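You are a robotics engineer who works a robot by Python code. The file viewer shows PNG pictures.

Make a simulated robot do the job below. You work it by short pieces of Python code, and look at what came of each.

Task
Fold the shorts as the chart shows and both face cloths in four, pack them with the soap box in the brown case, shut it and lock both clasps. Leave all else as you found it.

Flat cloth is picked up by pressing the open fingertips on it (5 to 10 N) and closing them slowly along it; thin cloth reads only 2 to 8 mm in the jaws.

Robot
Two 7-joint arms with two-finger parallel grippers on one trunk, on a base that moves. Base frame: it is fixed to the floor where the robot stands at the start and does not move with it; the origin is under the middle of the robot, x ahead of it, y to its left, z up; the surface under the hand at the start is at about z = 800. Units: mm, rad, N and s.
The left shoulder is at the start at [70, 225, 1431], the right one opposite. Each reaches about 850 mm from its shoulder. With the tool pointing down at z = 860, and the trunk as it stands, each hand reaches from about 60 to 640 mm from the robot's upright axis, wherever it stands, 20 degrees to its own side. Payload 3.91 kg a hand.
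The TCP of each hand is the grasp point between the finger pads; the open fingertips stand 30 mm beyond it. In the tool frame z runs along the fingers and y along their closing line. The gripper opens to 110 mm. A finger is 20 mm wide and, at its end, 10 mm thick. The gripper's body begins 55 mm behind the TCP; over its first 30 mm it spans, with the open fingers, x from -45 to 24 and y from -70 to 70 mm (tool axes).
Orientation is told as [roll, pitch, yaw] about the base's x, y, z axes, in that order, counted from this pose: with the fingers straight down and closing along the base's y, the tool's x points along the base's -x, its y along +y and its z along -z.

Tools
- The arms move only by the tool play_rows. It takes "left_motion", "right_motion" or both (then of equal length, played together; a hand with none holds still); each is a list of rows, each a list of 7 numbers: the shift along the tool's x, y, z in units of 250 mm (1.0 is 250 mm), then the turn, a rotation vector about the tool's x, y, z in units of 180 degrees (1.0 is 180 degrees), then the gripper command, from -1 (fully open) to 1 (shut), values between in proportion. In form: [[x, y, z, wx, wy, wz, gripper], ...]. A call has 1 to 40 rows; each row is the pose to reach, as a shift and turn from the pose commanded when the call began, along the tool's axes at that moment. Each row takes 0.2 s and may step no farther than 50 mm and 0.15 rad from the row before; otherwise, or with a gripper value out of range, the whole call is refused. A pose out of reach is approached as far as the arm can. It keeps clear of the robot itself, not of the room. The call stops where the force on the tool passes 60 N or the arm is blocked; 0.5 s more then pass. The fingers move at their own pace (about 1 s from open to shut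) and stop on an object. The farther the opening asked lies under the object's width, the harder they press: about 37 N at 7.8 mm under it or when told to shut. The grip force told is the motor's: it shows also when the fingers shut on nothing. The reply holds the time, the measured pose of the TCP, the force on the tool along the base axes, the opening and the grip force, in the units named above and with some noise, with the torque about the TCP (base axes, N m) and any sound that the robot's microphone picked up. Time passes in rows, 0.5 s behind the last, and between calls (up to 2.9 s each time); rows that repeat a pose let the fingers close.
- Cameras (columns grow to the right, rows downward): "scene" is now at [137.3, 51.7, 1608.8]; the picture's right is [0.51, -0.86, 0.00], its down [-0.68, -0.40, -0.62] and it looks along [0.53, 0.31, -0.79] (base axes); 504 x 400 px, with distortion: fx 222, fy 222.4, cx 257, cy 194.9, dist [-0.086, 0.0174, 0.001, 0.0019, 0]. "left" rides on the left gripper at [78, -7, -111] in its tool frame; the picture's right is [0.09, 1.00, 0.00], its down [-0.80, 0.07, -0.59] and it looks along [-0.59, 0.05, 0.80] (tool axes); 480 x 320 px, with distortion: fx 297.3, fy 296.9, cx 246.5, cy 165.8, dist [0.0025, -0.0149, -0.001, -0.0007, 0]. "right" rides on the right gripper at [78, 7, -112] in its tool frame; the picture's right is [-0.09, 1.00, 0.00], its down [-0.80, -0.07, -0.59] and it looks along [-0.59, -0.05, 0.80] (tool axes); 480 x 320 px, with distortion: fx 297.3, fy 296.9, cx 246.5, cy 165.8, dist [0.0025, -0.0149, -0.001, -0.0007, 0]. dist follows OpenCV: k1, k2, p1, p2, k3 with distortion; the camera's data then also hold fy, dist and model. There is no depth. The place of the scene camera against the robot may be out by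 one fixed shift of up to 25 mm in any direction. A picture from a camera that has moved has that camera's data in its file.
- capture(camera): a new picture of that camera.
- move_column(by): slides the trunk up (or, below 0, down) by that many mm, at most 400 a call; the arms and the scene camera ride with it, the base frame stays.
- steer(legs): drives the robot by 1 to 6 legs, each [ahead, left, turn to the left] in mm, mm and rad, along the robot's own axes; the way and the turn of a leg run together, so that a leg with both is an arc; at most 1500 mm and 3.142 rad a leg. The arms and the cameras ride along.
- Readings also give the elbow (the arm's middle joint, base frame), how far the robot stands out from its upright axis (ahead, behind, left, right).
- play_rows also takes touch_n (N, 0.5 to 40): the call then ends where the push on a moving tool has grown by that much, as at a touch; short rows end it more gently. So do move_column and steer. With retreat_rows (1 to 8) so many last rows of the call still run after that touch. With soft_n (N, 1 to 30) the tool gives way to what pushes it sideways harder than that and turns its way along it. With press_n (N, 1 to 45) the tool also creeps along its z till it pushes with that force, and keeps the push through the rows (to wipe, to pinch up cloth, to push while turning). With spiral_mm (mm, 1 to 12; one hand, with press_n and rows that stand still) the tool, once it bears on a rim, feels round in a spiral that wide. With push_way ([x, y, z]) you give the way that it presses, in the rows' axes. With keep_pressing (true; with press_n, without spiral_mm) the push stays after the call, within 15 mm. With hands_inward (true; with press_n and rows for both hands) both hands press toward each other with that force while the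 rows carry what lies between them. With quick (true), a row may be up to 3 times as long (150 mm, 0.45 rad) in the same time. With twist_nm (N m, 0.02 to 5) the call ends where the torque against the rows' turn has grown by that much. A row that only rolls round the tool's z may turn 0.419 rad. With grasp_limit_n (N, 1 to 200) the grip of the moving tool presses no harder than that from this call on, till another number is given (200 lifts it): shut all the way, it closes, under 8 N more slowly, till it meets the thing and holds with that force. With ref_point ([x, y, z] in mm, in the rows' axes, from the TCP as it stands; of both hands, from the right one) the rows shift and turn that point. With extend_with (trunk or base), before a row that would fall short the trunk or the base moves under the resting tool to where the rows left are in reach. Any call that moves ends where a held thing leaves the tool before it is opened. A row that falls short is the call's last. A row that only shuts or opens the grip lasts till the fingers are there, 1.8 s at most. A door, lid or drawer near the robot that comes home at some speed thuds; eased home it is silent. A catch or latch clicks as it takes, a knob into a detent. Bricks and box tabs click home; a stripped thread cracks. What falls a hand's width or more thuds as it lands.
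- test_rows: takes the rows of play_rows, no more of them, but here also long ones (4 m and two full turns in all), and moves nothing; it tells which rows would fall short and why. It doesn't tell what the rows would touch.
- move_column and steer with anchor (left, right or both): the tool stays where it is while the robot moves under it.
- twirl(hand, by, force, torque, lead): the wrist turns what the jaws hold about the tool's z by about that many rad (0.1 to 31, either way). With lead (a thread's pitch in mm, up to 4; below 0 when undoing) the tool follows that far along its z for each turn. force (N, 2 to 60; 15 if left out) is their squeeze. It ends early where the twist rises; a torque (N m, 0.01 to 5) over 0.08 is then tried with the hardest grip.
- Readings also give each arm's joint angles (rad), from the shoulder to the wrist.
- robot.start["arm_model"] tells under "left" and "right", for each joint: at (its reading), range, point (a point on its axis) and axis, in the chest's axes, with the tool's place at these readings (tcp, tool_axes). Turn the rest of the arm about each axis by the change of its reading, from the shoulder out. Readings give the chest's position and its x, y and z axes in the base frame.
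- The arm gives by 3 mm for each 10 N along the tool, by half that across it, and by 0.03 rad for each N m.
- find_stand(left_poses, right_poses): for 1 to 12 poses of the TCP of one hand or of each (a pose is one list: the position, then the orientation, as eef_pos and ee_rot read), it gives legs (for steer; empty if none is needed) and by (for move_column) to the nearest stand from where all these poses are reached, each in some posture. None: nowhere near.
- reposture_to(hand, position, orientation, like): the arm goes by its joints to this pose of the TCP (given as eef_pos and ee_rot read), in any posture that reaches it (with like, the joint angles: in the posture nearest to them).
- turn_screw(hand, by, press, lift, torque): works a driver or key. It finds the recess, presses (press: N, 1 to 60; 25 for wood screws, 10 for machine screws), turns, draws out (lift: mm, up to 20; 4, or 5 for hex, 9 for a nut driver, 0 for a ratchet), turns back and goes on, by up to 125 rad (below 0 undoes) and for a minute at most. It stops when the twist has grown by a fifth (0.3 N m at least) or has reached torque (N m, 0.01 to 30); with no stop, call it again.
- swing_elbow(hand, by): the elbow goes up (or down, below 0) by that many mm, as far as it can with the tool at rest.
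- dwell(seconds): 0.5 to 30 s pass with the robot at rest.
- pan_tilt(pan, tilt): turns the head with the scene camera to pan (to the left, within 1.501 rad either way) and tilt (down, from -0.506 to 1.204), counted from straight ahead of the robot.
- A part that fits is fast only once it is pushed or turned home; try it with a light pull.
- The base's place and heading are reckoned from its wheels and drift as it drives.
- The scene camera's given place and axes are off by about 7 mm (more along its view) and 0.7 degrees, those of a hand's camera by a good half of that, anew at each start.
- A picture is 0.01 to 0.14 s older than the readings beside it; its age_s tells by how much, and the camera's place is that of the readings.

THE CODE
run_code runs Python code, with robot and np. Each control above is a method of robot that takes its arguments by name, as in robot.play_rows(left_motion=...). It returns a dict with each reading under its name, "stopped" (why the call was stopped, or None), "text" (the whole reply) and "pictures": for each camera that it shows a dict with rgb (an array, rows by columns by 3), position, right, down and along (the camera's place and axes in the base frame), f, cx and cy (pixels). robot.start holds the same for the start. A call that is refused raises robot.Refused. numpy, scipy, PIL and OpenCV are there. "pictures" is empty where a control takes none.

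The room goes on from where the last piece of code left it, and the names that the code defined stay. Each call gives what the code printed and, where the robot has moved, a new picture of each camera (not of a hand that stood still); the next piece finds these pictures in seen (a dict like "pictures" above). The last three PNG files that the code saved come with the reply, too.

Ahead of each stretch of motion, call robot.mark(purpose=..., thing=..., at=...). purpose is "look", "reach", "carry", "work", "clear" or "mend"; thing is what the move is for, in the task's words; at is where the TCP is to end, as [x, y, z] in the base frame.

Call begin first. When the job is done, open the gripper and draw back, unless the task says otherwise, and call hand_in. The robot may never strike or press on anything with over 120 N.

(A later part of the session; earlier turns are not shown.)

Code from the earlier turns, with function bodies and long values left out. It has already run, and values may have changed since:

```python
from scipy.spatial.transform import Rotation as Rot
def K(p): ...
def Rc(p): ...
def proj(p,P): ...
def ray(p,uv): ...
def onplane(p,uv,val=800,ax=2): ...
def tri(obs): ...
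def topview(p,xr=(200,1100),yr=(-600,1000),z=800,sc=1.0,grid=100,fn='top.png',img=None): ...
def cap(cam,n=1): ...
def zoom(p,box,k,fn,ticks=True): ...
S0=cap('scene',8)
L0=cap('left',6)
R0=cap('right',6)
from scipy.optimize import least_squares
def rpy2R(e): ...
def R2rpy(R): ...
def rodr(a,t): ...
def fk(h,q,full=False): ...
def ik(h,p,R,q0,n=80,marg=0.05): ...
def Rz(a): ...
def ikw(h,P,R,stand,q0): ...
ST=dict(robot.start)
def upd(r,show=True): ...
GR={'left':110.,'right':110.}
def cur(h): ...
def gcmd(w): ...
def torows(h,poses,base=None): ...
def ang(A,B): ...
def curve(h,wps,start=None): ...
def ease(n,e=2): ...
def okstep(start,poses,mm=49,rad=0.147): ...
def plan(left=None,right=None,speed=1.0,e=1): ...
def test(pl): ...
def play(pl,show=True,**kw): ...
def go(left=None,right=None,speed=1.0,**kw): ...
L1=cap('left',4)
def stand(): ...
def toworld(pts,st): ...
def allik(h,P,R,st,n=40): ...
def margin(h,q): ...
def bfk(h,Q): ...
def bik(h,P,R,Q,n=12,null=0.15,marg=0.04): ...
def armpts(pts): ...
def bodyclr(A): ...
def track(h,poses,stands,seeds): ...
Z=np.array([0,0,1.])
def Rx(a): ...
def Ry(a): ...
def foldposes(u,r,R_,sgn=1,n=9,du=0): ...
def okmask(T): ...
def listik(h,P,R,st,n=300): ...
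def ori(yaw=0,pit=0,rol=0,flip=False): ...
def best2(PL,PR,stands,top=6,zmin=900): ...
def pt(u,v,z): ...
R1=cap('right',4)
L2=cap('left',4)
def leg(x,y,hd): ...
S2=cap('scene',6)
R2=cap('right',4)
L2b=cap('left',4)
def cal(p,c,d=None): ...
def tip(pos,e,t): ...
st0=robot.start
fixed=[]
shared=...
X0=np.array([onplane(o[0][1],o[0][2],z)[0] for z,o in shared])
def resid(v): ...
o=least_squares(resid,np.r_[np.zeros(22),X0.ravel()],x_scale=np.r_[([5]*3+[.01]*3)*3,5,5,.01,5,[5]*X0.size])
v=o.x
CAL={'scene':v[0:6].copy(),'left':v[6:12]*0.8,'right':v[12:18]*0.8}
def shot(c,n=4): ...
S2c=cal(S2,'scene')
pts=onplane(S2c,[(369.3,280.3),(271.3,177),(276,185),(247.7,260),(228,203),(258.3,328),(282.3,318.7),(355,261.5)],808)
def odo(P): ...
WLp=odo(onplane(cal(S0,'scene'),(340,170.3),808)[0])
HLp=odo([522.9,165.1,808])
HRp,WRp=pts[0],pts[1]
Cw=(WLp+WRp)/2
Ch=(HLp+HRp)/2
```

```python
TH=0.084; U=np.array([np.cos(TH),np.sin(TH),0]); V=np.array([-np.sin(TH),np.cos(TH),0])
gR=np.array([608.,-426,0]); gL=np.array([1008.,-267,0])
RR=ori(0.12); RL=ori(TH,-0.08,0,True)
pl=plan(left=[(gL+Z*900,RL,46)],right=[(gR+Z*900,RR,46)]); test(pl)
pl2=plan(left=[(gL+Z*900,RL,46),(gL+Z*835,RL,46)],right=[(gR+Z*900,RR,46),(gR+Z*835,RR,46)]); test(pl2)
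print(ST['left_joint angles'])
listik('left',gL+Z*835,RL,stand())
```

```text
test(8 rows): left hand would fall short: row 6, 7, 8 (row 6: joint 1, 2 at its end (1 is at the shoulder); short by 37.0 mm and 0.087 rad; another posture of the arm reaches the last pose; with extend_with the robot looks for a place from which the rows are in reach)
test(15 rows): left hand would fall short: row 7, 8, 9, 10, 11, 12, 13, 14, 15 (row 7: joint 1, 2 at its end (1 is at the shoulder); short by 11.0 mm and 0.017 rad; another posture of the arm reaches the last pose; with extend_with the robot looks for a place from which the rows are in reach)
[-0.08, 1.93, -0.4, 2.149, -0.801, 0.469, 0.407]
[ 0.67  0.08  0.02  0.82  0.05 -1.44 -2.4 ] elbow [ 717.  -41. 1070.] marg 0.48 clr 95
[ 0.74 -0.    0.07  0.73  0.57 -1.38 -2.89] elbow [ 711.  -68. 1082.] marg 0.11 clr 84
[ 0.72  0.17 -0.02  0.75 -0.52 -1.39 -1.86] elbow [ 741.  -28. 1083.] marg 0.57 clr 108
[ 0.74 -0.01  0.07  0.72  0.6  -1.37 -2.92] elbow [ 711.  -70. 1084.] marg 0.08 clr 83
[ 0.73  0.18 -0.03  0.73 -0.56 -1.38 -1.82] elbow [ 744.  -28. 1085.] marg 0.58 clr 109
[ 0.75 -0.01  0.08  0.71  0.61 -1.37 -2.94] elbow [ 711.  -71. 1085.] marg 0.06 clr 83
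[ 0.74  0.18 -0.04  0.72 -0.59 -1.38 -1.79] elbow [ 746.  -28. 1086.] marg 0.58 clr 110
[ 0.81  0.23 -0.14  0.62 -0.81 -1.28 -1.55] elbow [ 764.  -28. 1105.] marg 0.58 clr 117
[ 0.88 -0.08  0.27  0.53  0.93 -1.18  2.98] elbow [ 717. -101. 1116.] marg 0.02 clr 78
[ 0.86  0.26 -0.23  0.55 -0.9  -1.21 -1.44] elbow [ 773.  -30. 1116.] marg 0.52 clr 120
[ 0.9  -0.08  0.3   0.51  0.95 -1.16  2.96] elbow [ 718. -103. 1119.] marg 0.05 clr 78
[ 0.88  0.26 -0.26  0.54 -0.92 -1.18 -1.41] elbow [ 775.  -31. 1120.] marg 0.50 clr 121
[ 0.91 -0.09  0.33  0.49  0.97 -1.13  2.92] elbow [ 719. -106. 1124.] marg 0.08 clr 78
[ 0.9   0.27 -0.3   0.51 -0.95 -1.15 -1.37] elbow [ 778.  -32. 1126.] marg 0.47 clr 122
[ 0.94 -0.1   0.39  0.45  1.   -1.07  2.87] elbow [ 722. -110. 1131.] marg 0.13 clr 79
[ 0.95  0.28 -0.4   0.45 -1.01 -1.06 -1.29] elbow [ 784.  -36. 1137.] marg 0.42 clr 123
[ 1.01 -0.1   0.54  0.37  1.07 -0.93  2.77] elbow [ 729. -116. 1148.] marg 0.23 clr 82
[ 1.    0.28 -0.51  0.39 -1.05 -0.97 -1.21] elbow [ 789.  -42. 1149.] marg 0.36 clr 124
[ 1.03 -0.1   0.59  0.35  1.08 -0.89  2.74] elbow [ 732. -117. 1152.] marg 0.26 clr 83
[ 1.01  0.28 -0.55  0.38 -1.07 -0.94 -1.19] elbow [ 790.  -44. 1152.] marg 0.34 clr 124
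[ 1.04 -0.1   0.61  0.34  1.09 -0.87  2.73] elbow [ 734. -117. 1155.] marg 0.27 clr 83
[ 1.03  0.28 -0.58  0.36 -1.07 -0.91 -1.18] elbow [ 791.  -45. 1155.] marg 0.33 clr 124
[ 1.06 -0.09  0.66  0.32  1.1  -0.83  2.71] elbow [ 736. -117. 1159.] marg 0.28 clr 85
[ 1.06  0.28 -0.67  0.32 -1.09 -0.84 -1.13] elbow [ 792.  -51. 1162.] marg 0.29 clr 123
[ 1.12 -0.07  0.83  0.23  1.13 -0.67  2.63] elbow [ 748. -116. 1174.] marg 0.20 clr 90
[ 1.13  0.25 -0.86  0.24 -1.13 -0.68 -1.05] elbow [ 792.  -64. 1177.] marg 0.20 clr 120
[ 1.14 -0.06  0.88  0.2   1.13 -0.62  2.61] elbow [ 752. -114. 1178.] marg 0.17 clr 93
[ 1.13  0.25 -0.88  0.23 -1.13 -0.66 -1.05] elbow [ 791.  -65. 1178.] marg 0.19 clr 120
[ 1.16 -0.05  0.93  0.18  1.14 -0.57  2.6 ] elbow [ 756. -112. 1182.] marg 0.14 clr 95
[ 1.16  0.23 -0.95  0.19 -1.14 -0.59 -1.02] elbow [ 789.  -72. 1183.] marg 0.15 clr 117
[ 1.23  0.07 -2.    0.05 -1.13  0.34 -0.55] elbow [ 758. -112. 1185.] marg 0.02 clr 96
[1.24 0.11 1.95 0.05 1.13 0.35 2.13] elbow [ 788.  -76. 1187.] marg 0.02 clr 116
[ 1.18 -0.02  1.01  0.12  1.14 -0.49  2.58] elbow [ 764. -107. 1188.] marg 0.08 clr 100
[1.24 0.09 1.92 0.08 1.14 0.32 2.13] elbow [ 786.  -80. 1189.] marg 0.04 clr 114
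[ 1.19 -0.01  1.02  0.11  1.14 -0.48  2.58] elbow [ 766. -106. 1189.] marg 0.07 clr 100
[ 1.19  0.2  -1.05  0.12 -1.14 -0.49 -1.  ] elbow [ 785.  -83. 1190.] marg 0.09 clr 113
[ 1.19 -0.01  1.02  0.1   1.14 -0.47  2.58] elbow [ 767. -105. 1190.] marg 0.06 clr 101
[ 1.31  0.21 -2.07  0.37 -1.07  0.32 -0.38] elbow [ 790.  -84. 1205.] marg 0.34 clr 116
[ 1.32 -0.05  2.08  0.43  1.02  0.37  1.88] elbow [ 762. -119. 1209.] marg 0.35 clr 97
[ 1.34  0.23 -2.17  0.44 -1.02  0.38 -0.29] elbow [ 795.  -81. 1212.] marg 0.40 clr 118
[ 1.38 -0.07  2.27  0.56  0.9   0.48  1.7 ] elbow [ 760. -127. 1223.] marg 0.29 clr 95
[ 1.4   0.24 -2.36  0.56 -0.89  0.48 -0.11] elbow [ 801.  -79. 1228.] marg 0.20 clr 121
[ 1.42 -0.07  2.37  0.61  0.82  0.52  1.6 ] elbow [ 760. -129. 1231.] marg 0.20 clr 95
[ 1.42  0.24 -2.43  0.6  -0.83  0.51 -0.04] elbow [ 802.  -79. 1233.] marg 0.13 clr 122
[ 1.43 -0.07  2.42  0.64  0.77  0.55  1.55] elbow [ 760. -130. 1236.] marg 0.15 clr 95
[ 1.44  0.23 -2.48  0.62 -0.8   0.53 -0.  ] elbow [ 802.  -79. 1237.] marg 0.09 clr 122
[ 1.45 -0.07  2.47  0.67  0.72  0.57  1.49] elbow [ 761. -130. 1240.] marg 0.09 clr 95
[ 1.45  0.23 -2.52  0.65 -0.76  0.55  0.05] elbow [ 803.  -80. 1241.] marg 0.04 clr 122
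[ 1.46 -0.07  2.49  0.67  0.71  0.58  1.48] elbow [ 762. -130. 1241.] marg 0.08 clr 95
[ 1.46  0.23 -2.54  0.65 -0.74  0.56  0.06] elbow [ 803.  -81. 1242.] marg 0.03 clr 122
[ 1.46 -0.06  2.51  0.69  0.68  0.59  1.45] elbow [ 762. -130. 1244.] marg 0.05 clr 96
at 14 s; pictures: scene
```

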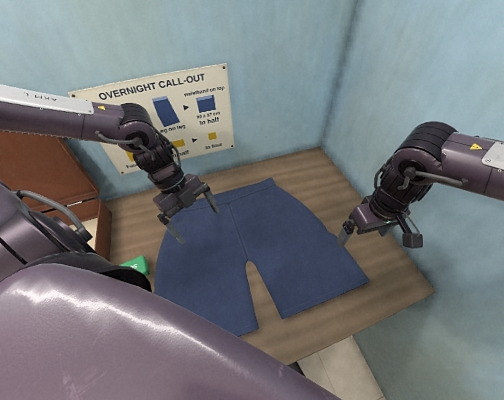

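```python
def jpath(h,q1,n=8):
    q0=np.array(ST[h+'_joint angles'])
    for t in np.linspace(0,1,n):
        p,R,pts,_=fk(h,q0+(q1-q0)*t,True); st=stand()
        print(toworld(p,st).round(),'cam',toworld(p+R@[100,0,-111],st).round(),'elb',toworld(pts[3],st).round(),R2rpy(Rz(st[2])@R).round(2))
P=[930,-190,945]
q,e,er=ikw('left',P,RL,stand(),[1.5,0.35,-2.1,1.1,-1.05,0.2,-0.3]); print(q.round(2),e,er); jpath('left',q)
```

```text
[ 1.69  0.79 -2.04  1.51 -1.2   0.03  0.01] 0.13637878853766117 0.0002869797698327477
[803. -15. 985.] cam [ 915.   66. 1042.] elb [ 772.  267. 1388.] [ 0.01 -0.45 -2.53]
[825. -19. 964.] cam [ 928.   76. 1016.] elb [ 768.  289. 1341.] [ 0.07 -0.48 -2.46]
[831. -40. 938.] cam [933.  59. 984.] elb [ 776.  288. 1292.] [ 0.11 -0.52 -2.45]
[829. -75. 915.] cam [937.  18. 959.] elb [ 793.  264. 1254.] [ 0.12 -0.53 -2.52]
[ 828. -115.  899.] cam [943. -35. 949.] elb [ 815.  223. 1233.] [ 0.13 -0.49 -2.64]
[ 838. -150.  895.] cam [958. -91. 961.] elb [ 837.  172. 1236.] [ 0.12 -0.37 -2.79]
[ 870. -176.  906.] cam [ 984. -142.  997.] elb [ 852.  119. 1263.] [ 0.08 -0.18 -2.93]
[ 930. -190.  945.] cam [1020. -182. 1064.] elb [ 855.   70. 1310.] [ 0.    0.08 -3.06]
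at 14 s; pictures: none, as the robot has not moved
```

```python
robot.mark(purpose="reach",thing="shorts",at=(gL+Z*880).tolist())
r=upd(robot.reposture_to(hand='left',position=P,orientation=[float(a) for a in R2rpy(RL)],like=[float(a) for a in q]))
pl=plan(left=[(gL+Z*885,RL,46)],right=[(gR+Z*885,RR,46)]); t=test(pl)
if 'every row' in t['text']:
    play(pl)
    LA=shot('left'); RA=shot('right')
    topview(RA,fn='a.png',sc=5,yr=(-520,-340),xr=(540,700),z=808,grid=20)
    topview(LA,fn='b.png',sc=5,yr=(-360,-180),xr=(920,1080),z=808,grid=20)
```

```text
t 18.1 stopped: None | base [348.2, -24.8, -0.777] chest z 1294.0
   left [930.2, -190.5, 944.5] [-0.003, 0.08, -3.058] F [1.4, -0.7, -0.9] w 110.1 0.1 elb [857.0, 76.0, 1305.0]
   right [652.8, -410.3, 989.1] [0.002, 0.0, -0.01] F [0.8, 0.0, 0.4] w 110.1 0.1 elb [389.0, -485.0, 1356.0]
   > stops so far: 1
test(4 rows): every row is in reach
t 20.1 stopped: None | base [348.2, -24.8, -0.777] chest z 1293.8
   left [1008.0, -266.4, 885.6] [0.005, 0.077, -3.056] F [1.6, 1.3, -1.9] w 45.6 0.0 elb [823.0, -46.0, 1255.0]
   right [607.9, -426.8, 886.3] [0.004, 0.002, 0.12] F [0.4, 0.2, 0.7] w 46.1 0.0 elb [372.0, -501.0, 1303.0]
   > left joints allow a turn about the tool's z of: [2.967, -3.84]
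   > right joints allow a turn about the tool's z of: [1.222, -5.061]
   > stops so far: 1
at 20 s; pictures: scene, right, left, a.png, b.png
```

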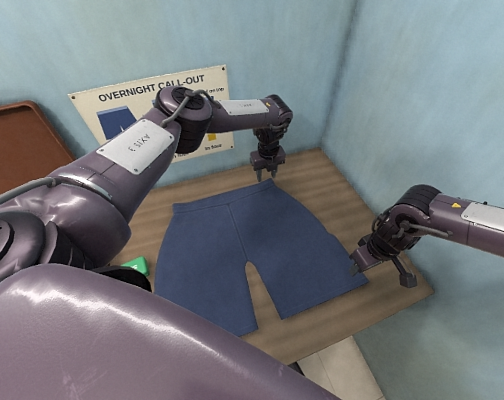

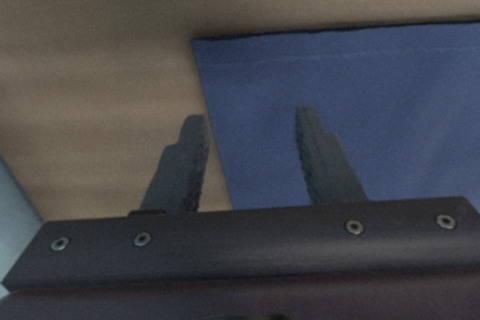

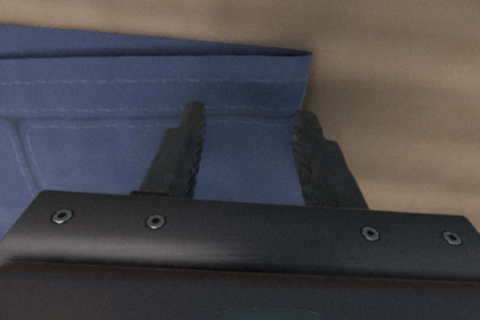

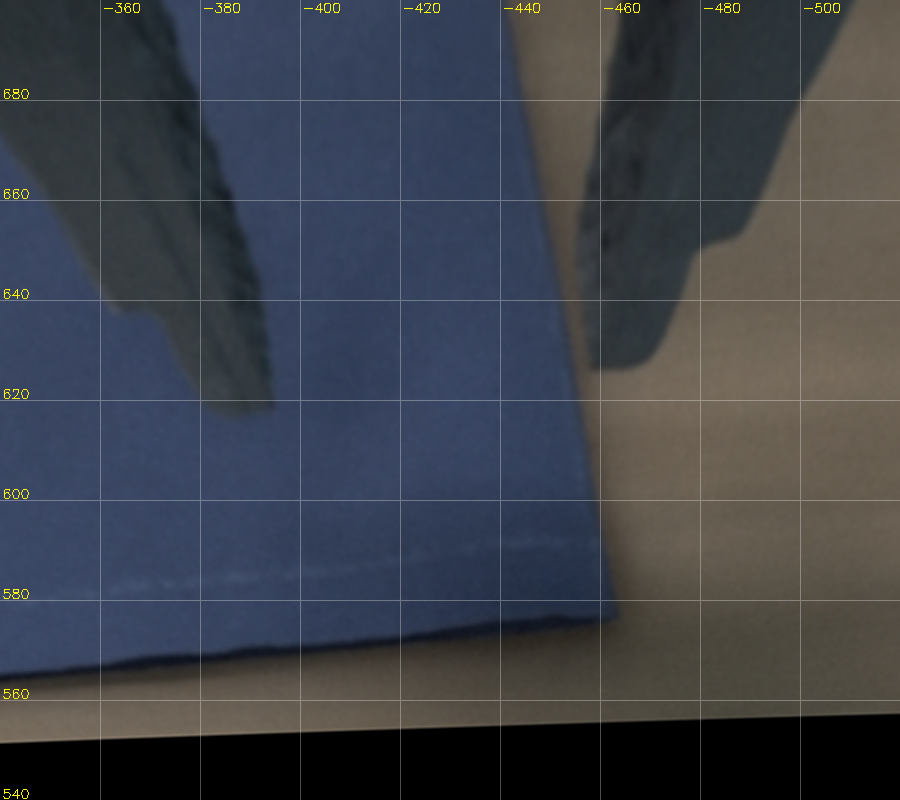

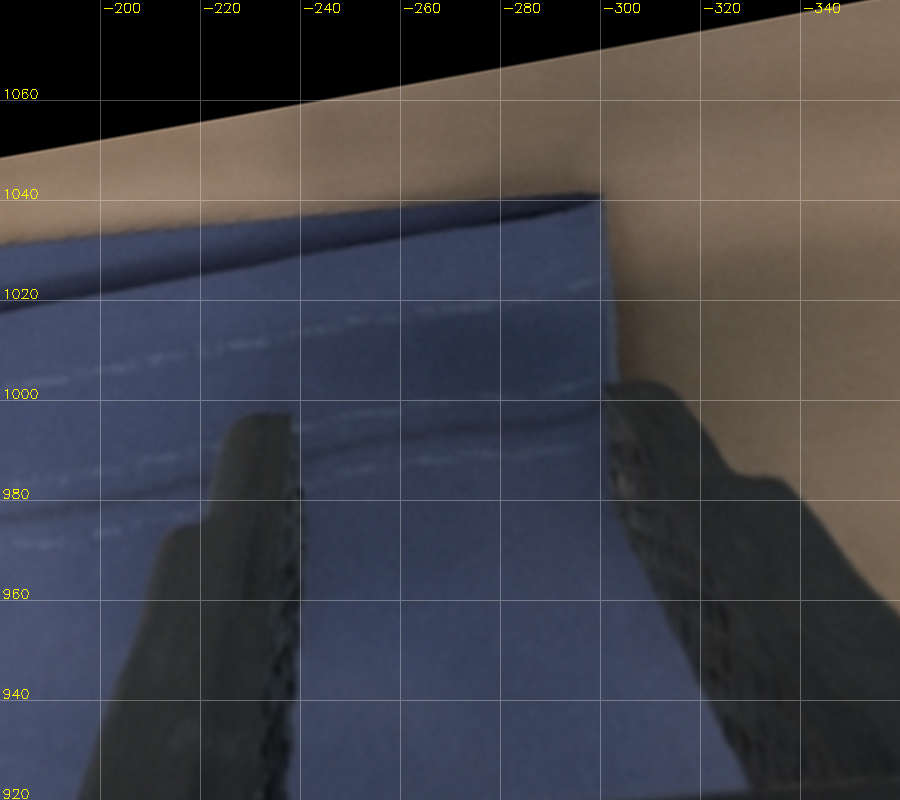

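```python
gL=np.array([1005.,-272,0])
robot.mark(purpose="reach",thing="shorts",at=(gL+Z*835).tolist())
go(left=[(gL+Z*850,RL,46)],right=[(gR+Z*850,RR,46)],speed=0.5)
def still(h,ws): return [[0,0,0,0,0,0,gcmd(w)] for w in ws]
r=upd(robot.play_rows(left_motion=still('left',[46]*5),right_motion=still('right',[46]*5),press_n=7))
```

```text
t 21.4 stopped: None | base [348.2, -24.8, -0.777] chest z 1290.0
   left [1005.5, -272.9, 849.7] [-0.002, 0.079, -3.056] F [1.3, 1.6, 0.7] w 45.6 0.1 elb [806.0, -68.0, 1226.0]
   right [609.1, -426.2, 849.6] [0.002, -0.007, 0.12] F [0.6, 0.5, 0.7] w 46.1 0.1 elb [382.0, -496.0, 1283.0]
   > left joints allow a turn about the tool's z of: [2.967, -6.283]
   > right joints allow a turn about the tool's z of: [1.396, -5.061]
   > stops so far: 1
t 22.8 stopped: None | base [348.2, -24.8, -0.777] chest z 1290.0
   left [1006.0, -272.4, 842.8] [-0.002, 0.079, -3.056] F [0.4, 0.2, 1.6] w 45.6 0.1 elb [802.0, -71.0, 1220.0]
   right [608.5, -425.8, 841.8] [0.002, -0.007, 0.12] F [-0.7, 0.5, 0.8] w 46.1 0.0 elb [383.0, -495.0, 1277.0]
   > left joints allow a turn about the tool's z of: [2.967, -3.84]
   > right joints allow a turn about the tool's z of: [1.396, -5.061]
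   > stops so far: 1
at 23 s; pictures: scene, right, left
```

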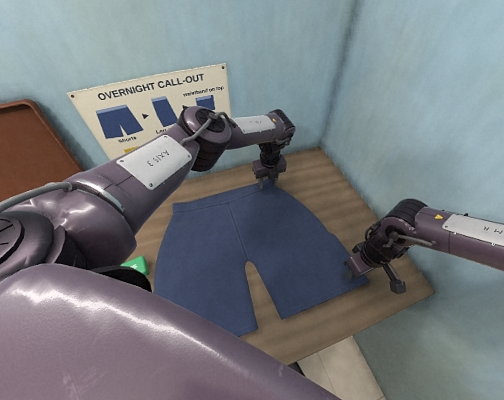

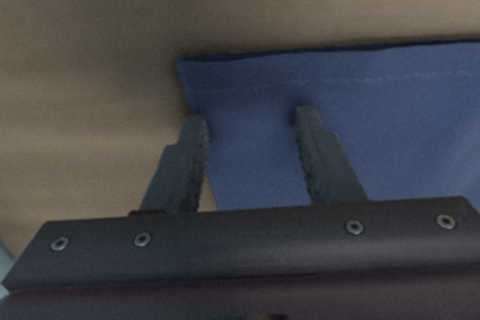

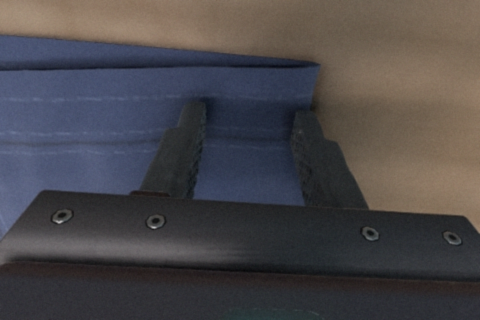

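```python
r=upd(robot.play_rows(left_motion=still('left',[46]*9),right_motion=still('right',[46]*9),press_n=7))
```

```text
t 24.8 stopped: None | base [348.2, -24.8, -0.777] chest z 1290.2
   left [1006.4, -272.5, 833.7] [-0.002, 0.079, -3.056] F [0.2, 2.1, 7.4] w 45.4 0.1 elb [790.0, -83.0, 1207.9]
   right [608.9, -426.2, 832.1] [-0.002, -0.007, 0.12] F [-1.0, 1.1, 8.1] w 46.1 0.0 elb [387.0, -493.0, 1270.0]
   > left joints allow a turn about the tool's z of: [2.967, -3.491]
   > right joints allow a turn about the tool's z of: [1.396, -5.061]
   > stops so far: 1
at 25 s; pictures: scene, right, left
```

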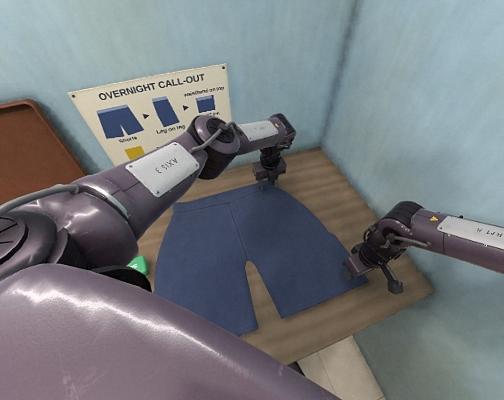

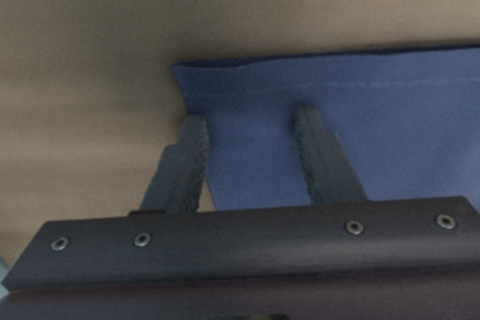

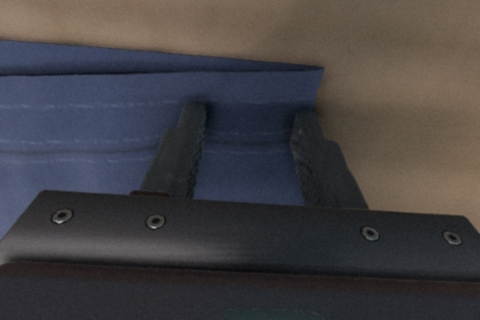

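```python
ws=[40,34,28,22,16,10,4,0,0]
r=upd(robot.play_rows(left_motion=still('left',ws),right_motion=still('right',ws),press_n=7)); GR['left']=GR['right']=0
zoom(cap('right',2),(100,0,400,220),4,'a.png'); zoom(cap('left',2),(100,0,400,220),4,'b.png')
```

```text
t 34.2 stopped: None | base [348.2, -24.8, -0.777] chest z 1290.1
   left [1006.1, -272.8, 834.2] [0.003, 0.08, -3.065] F [-0.1, -0.3, 7.1] w 6.1 12.0 elb [794.0, -78.0, 1211.0]
   right [609.2, -425.8, 832.1] [-0.004, -0.012, 0.117] F [1.0, 2.0, 6.5] w 6.6 14.1 elb [385.0, -494.0, 1269.0]
   > left joints allow a turn about the tool's z of: [2.967, -3.491]
   > right joints allow a turn about the tool's z of: [1.396, -5.061]
   > stops so far: 1
at 35 s; pictures: scene, right, left, a.png, b.png
```

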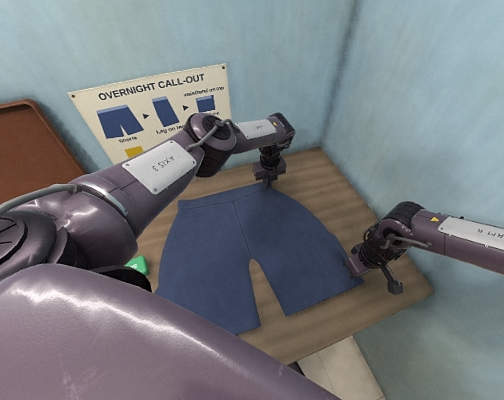

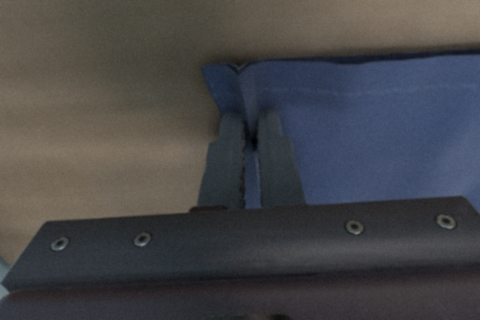

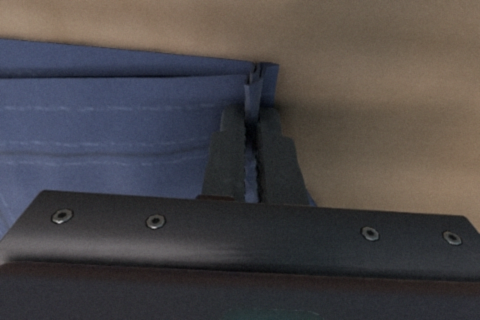

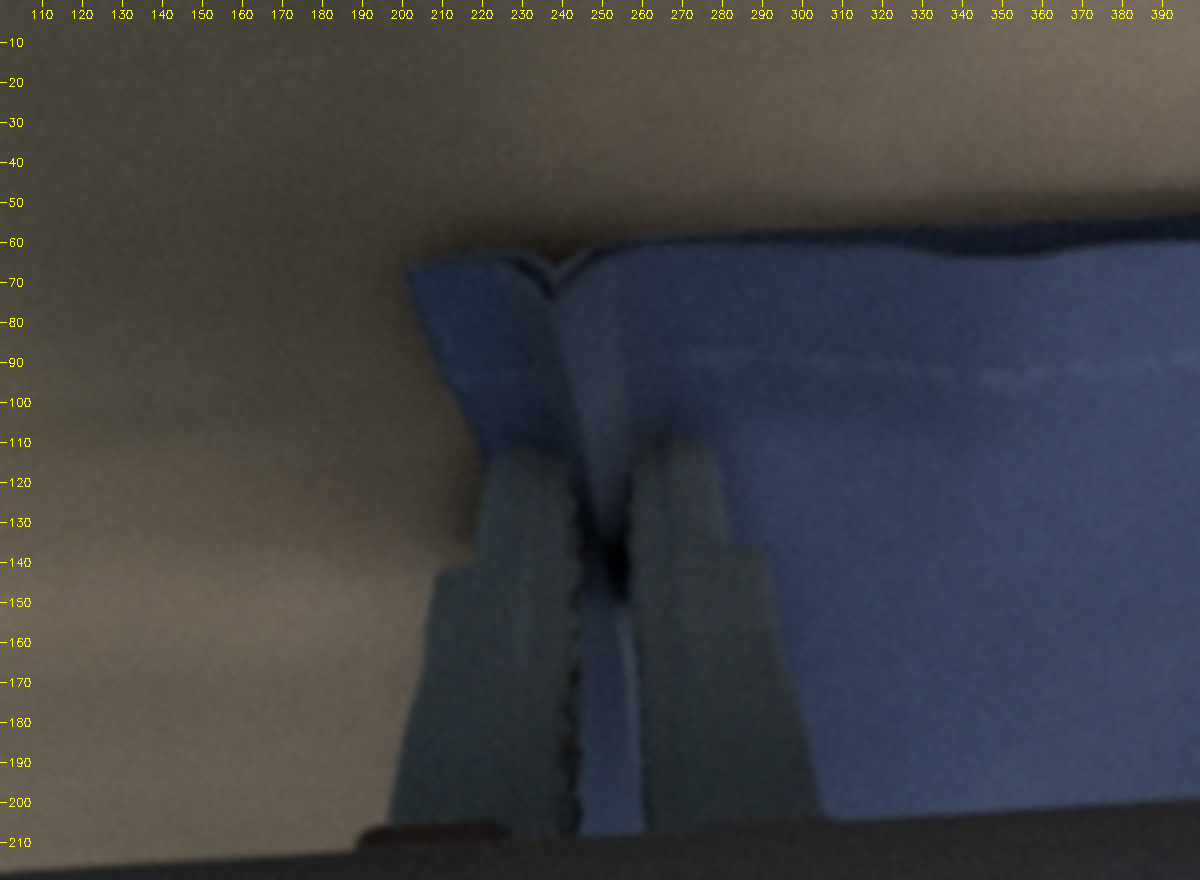

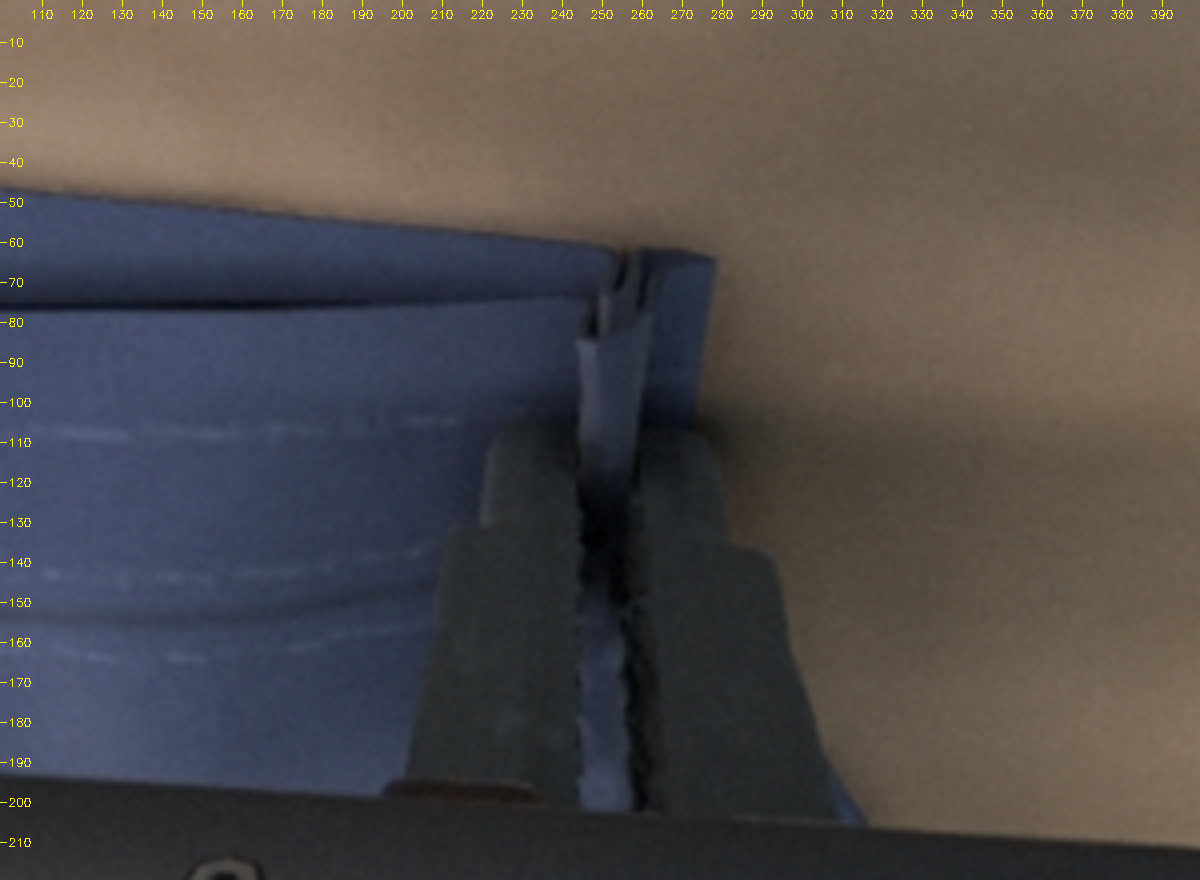

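```python
S3=shot('scene',6)
topview(S3,fn='a.png',sc=1.6,yr=(-520,250),xr=(480,1100),z=807,grid=50)
print(onplane(S3,[(178.5,200.5),(260.5,326),(285.5,316),(251.5,259)],807))
```

```text
[[1020.8   73.1  807. ]
 [ 547.7 -115.8  807. ]
 [ 553.9 -186.8  807. ]
 [ 733.  -137.5  807. ]]
at 36 s; pictures: a.png
```

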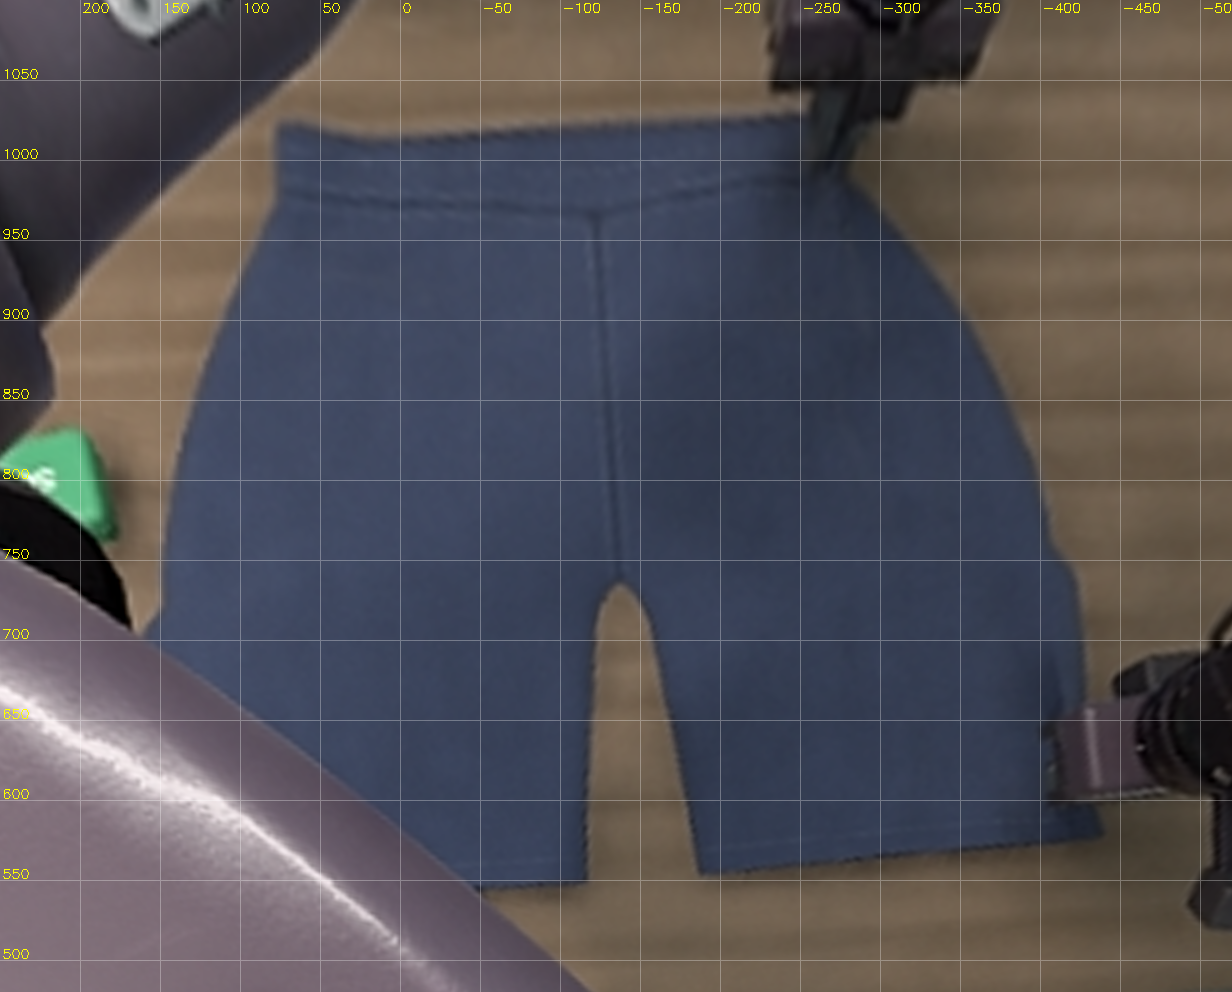

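```python
TH=0.072; U=np.array([np.cos(TH),np.sin(TH),0]); V=np.array([-np.sin(TH),np.cos(TH),0]); C0=np.array([551.,-151,0])
uvz=lambda p:np.array([(p-C0)@U,(p-C0)@V,p[2]])
aL=uvz(cur('left')[0]); aR=uvz(cur('right')[0]); print(aL,aR,np.linalg.norm(aL-aR))
uL,uR=aL[0],aR[0]
wl=[(pt(uL,-148,860),RL,0),(pt(uL-2,-115,915),ori(TH,-0.12,0,True),0)]
wr=[(pt(uR,-262,885),RR,0),(pt(uR+2,-160,995),ori(TH,-0.2),0)]
pl=plan(left=wl,right=wr,speed=0.5); t=test(pl)
print([round(np.linalg.norm(a[0]-b[0])) for a,b in zip(pl['left'],pl['right'])])
for yy in(290,320):
    best2([(pt(uL,105,915),ori(TH,-0.12,0,True)),(pt(uL,130,880),RL),(pt(uL,150,848),RL)],[(pt(uR,160,995),ori(TH,-0.2)),(pt(uR,220,920),ori(TH,-0.1)),(pt(uR,272,848),ori(0.03))],np.array([(325,yy,-0.777,1290)]))
if 'every row' in t['text']:
    robot.mark(purpose="work",thing="shorts, leg on leg",at=pt(uR,272,848).tolist())
    play(pl)
```

```text
[ 445.15886528 -154.22332724  834.2       ] [  38.28070109 -278.27480649  832.1       ] 425.37397663702933
test(9 rows): every row is in reach
[425, 424, 423, 421, 420, 418, 416, 414, 413]
   [325.0, 290.0, -0.777, 1290.0] sc 44 d 230 c 89 m 0.30 [ 1.1  0.2 -0.4  0.3 -1.  -1.2 -1.3] [ 1.7  0.4 -1.9  2.1 -1.2 -0.1  2.4]
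   [325.0, 320.0, -0.777, 1290.0] sc 55 d 226 c 100 m 0.30 [ 1.1  0.1 -0.2  0.4 -0.5 -1.4 -1.8] [ 1.7  0.5 -1.9  2.1 -1.2 -0.1  2.3]
t 38.7 stopped: None | base [348.2, -24.8, -0.777] chest z 1289.9
   left [1000.6, -232.6, 911.8] [-0.007, 0.119, -3.06] F [0.6, -0.7, -0.7] w 5.1 37.2 elb [846.0, 8.0, 1275.0]
   right [603.2, -307.7, 991.9] [0.0, -0.194, 0.073] F [-0.4, -0.4, -0.1] w 6.6 13.9 elb [359.0, -502.0, 1346.0]
   > left joints allow a turn about the tool's z of: [3.142, -3.491]
   > right joints allow a turn about the tool's z of: [0.698, -5.585]
   > stops so far: 1
at 39 s; pictures: scene, right, left
```

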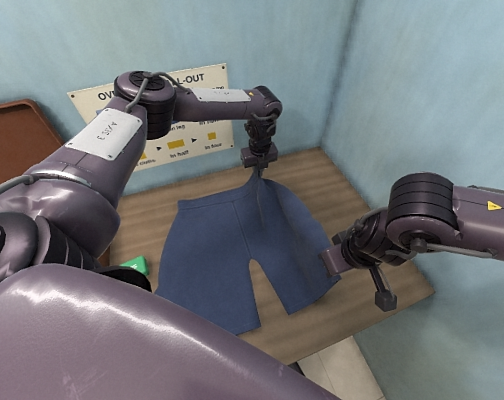

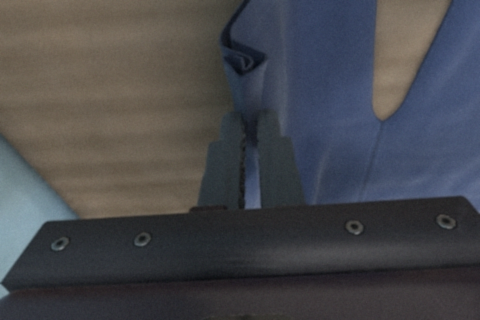

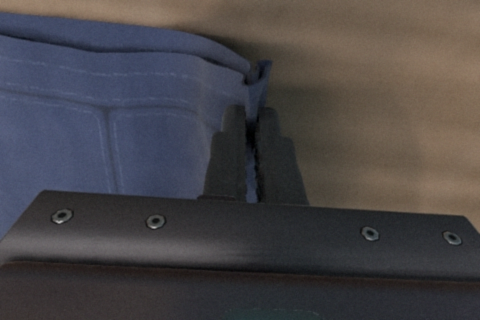

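```python
x,y,hd=ST['robot x, y, heading']
r=upd(robot.steer(legs=[leg(x+215*V[0],y+215*V[1],hd)]))
print(uvz(cur('left')[0]),uvz(cur('right')[0]))
```

```text
t 41.4 stopped: None | base [331.3, 192.6, -0.779] chest z 1289.9
   left [986.3, -14.2, 911.9] [-0.005, 0.119, -3.056] F [0.8, 1.8, -1.5] w 5.1 37.2 elb [832.0, 226.0, 1275.0]
   right [589.6, -91.2, 991.9] [0.0, -0.192, 0.078] F [0.2, -0.1, 0.6] w 6.6 14.2 elb [347.0, -287.0, 1346.0]
   > stops so far: 1
[444.01328189 105.13103968 911.9       ] [ 42.80187294  56.86826596 991.9       ]
at 41 s; pictures: scene, right, left
```

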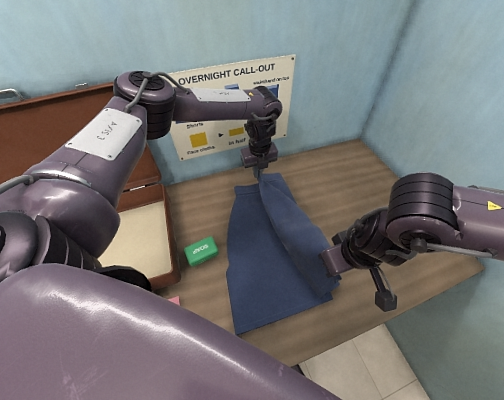

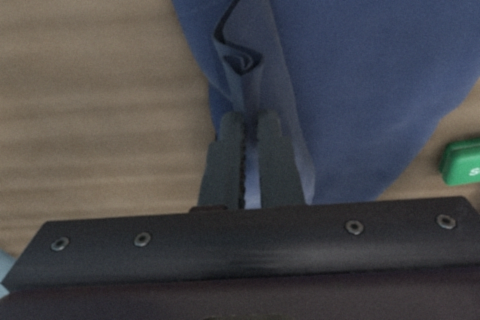

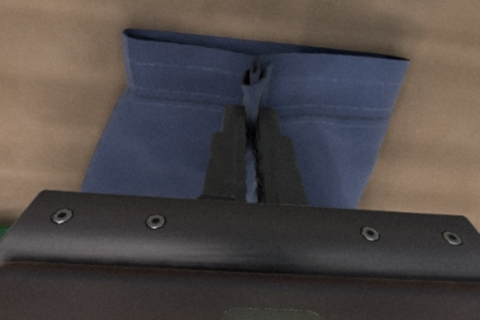

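```python
x,y,hd=ST['robot x, y, heading']
r=upd(robot.steer(legs=[leg(x+105*V[0],y+105*V[1],hd)],anchor='left'))
print(uvz(cur('left')[0]),uvz(cur('right')[0]))
S4=shot('scene',5); LA=shot('left'); RA=shot('right')
topview(S4,fn='a.png',sc=1.6,yr=(-250,350),xr=(480,1100),z=806,grid=50)
topview(LA,fn='b.png',sc=4,yr=(-150,130),xr=(900,1080),z=806,grid=20)
zoom(S4,(230,140,420,330),6,'c.png')
```

```text
t 44.8 stopped: None | base [328.3, 282.5, -0.773] chest z 1289.9
   left [987.5, -18.0, 911.3] [-0.007, 0.119, -3.056] F [3.3, 1.0, -0.5] w 5.1 37.5 elb [740.0, 180.0, 1234.0]
   right [582.2, -2.4, 991.6] [0.002, -0.194, 0.077] F [0.5, -0.6, -0.3] w 6.6 14.8 elb [340.0, -197.0, 1346.0]
   > stops so far: 1
   > cut short: leg 1
[444.93680916 101.25455965 911.3       ] [ 41.80912282 145.97053555 991.6       ]
at 45 s; pictures: scene, right, left, a.png, b.png, c.png
```

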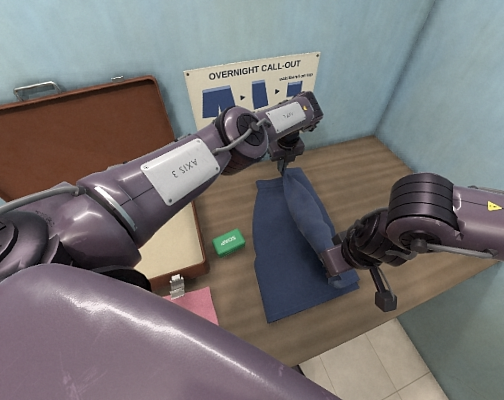

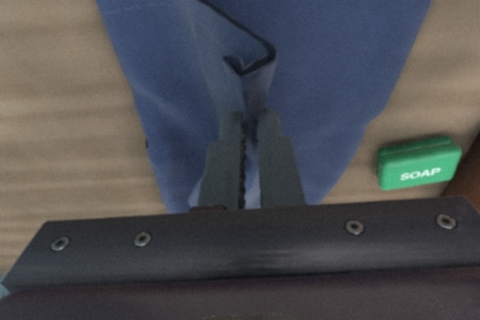

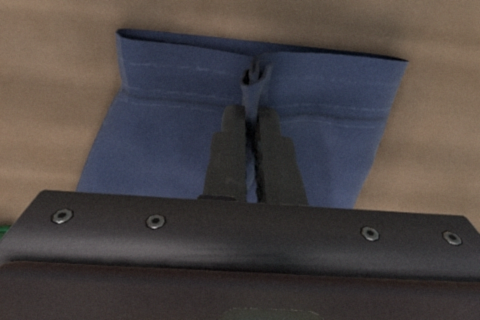

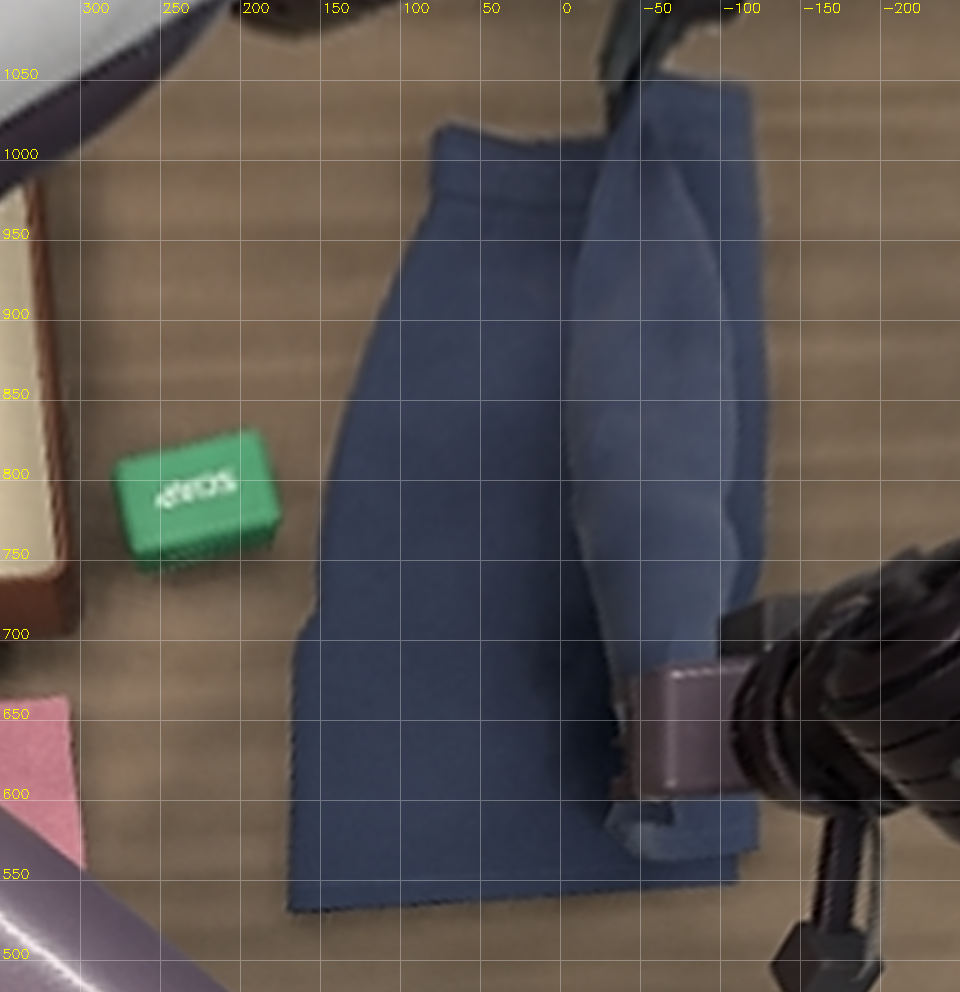

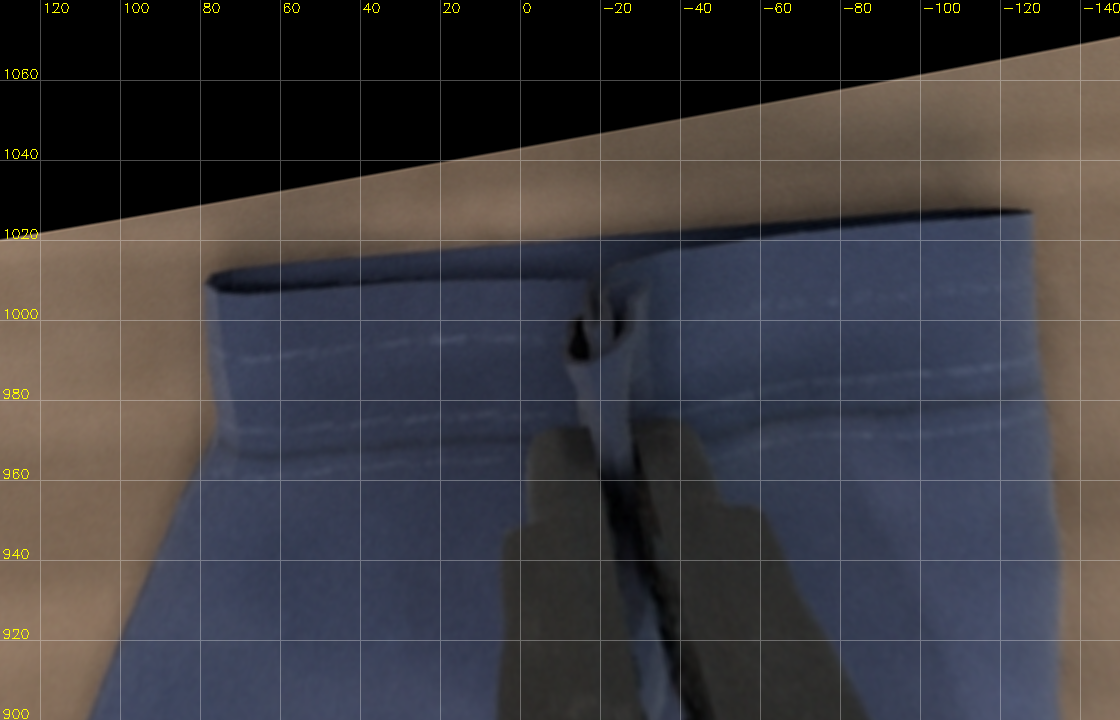

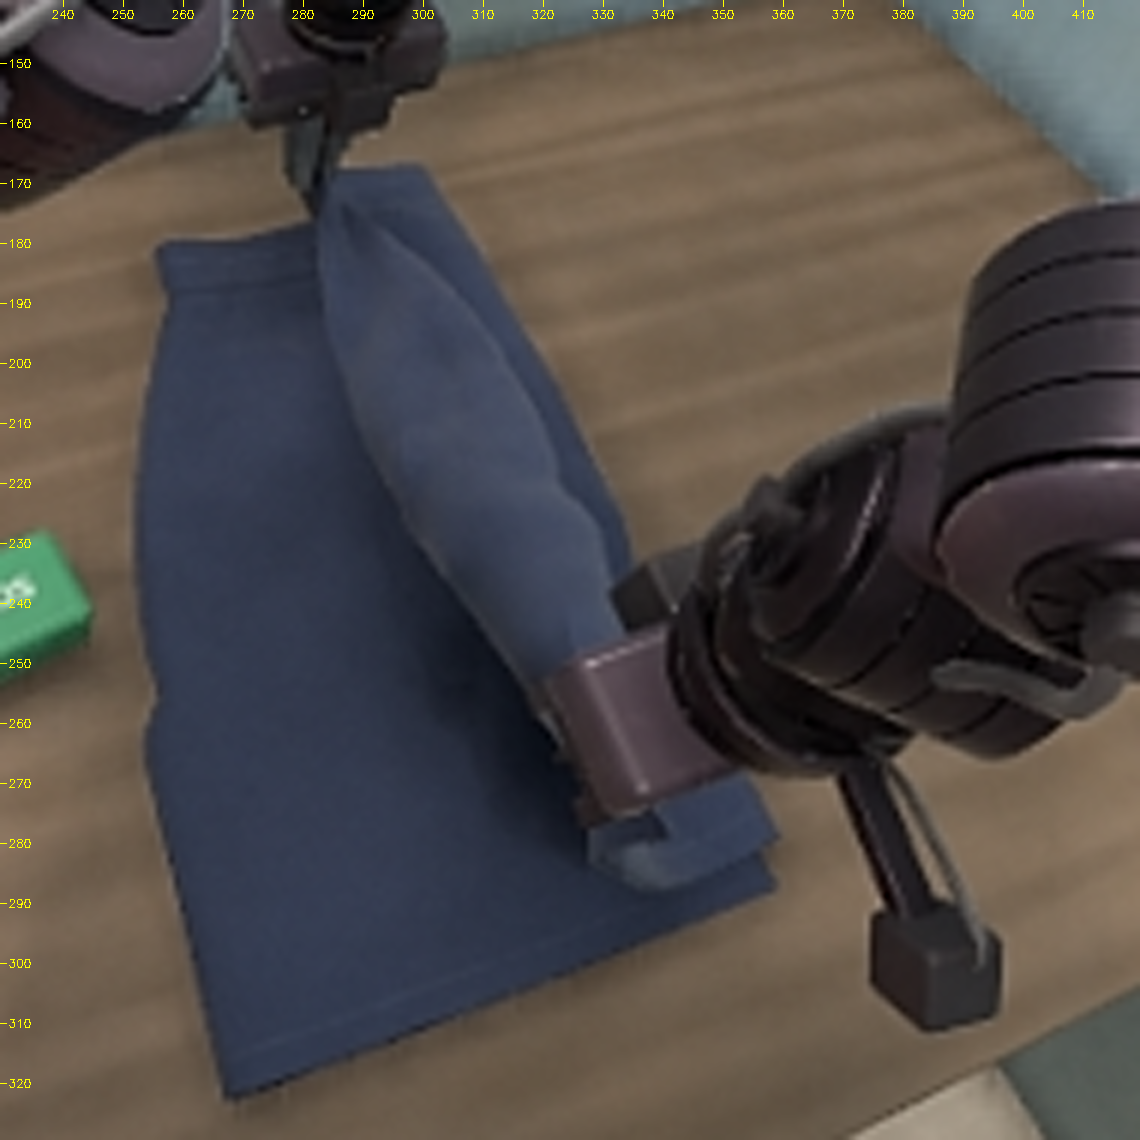

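```python
tL=np.array([981.,28,851]); tR=np.array([566.,129,851])
wl=[(tL+[2,-16,28],RL,0),(tL,RL,0)]
wr=[(tR+[6,-50,75],ori(0.05,-0.08),0),(tR,ori(0.03),0)]
pl=plan(left=wl,right=wr,speed=0.45); t=test(pl)
print([round(np.linalg.norm(a[0]-b[0])) for a,b in zip(pl['left'],pl['right'])])
if 'every row' in t['text']:
    play(pl)
    S4=shot('scene',4)
    topview(S4,fn='a.png',sc=1.6,yr=(-250,350),xr=(480,1100),z=810,grid=50)
```

```text
test(9 rows): every row is in reach
[414, 415, 416, 418, 420, 422, 424, 426, 427]
t 47.0 stopped: None | base [328.3, 282.5, -0.773] chest z 1289.2
   left [979.5, 29.3, 851.2] [-0.002, 0.079, -3.058] F [0.6, 1.0, -0.7] w 5.1 37.1 elb [785.0, 238.0, 1227.0]
   right [567.4, 129.0, 850.4] [-0.003, 0.002, 0.031] F [2.3, -0.8, 2.3] w 6.6 14.1 elb [460.0, -101.0, 1246.0]
   > left joints allow a turn about the tool's z of: [2.967, -6.283]
   > right joints allow a turn about the tool's z of: [0.524, -2.269]
   > stops so far: 1
at 47 s; pictures: scene, right, left, a.png
```

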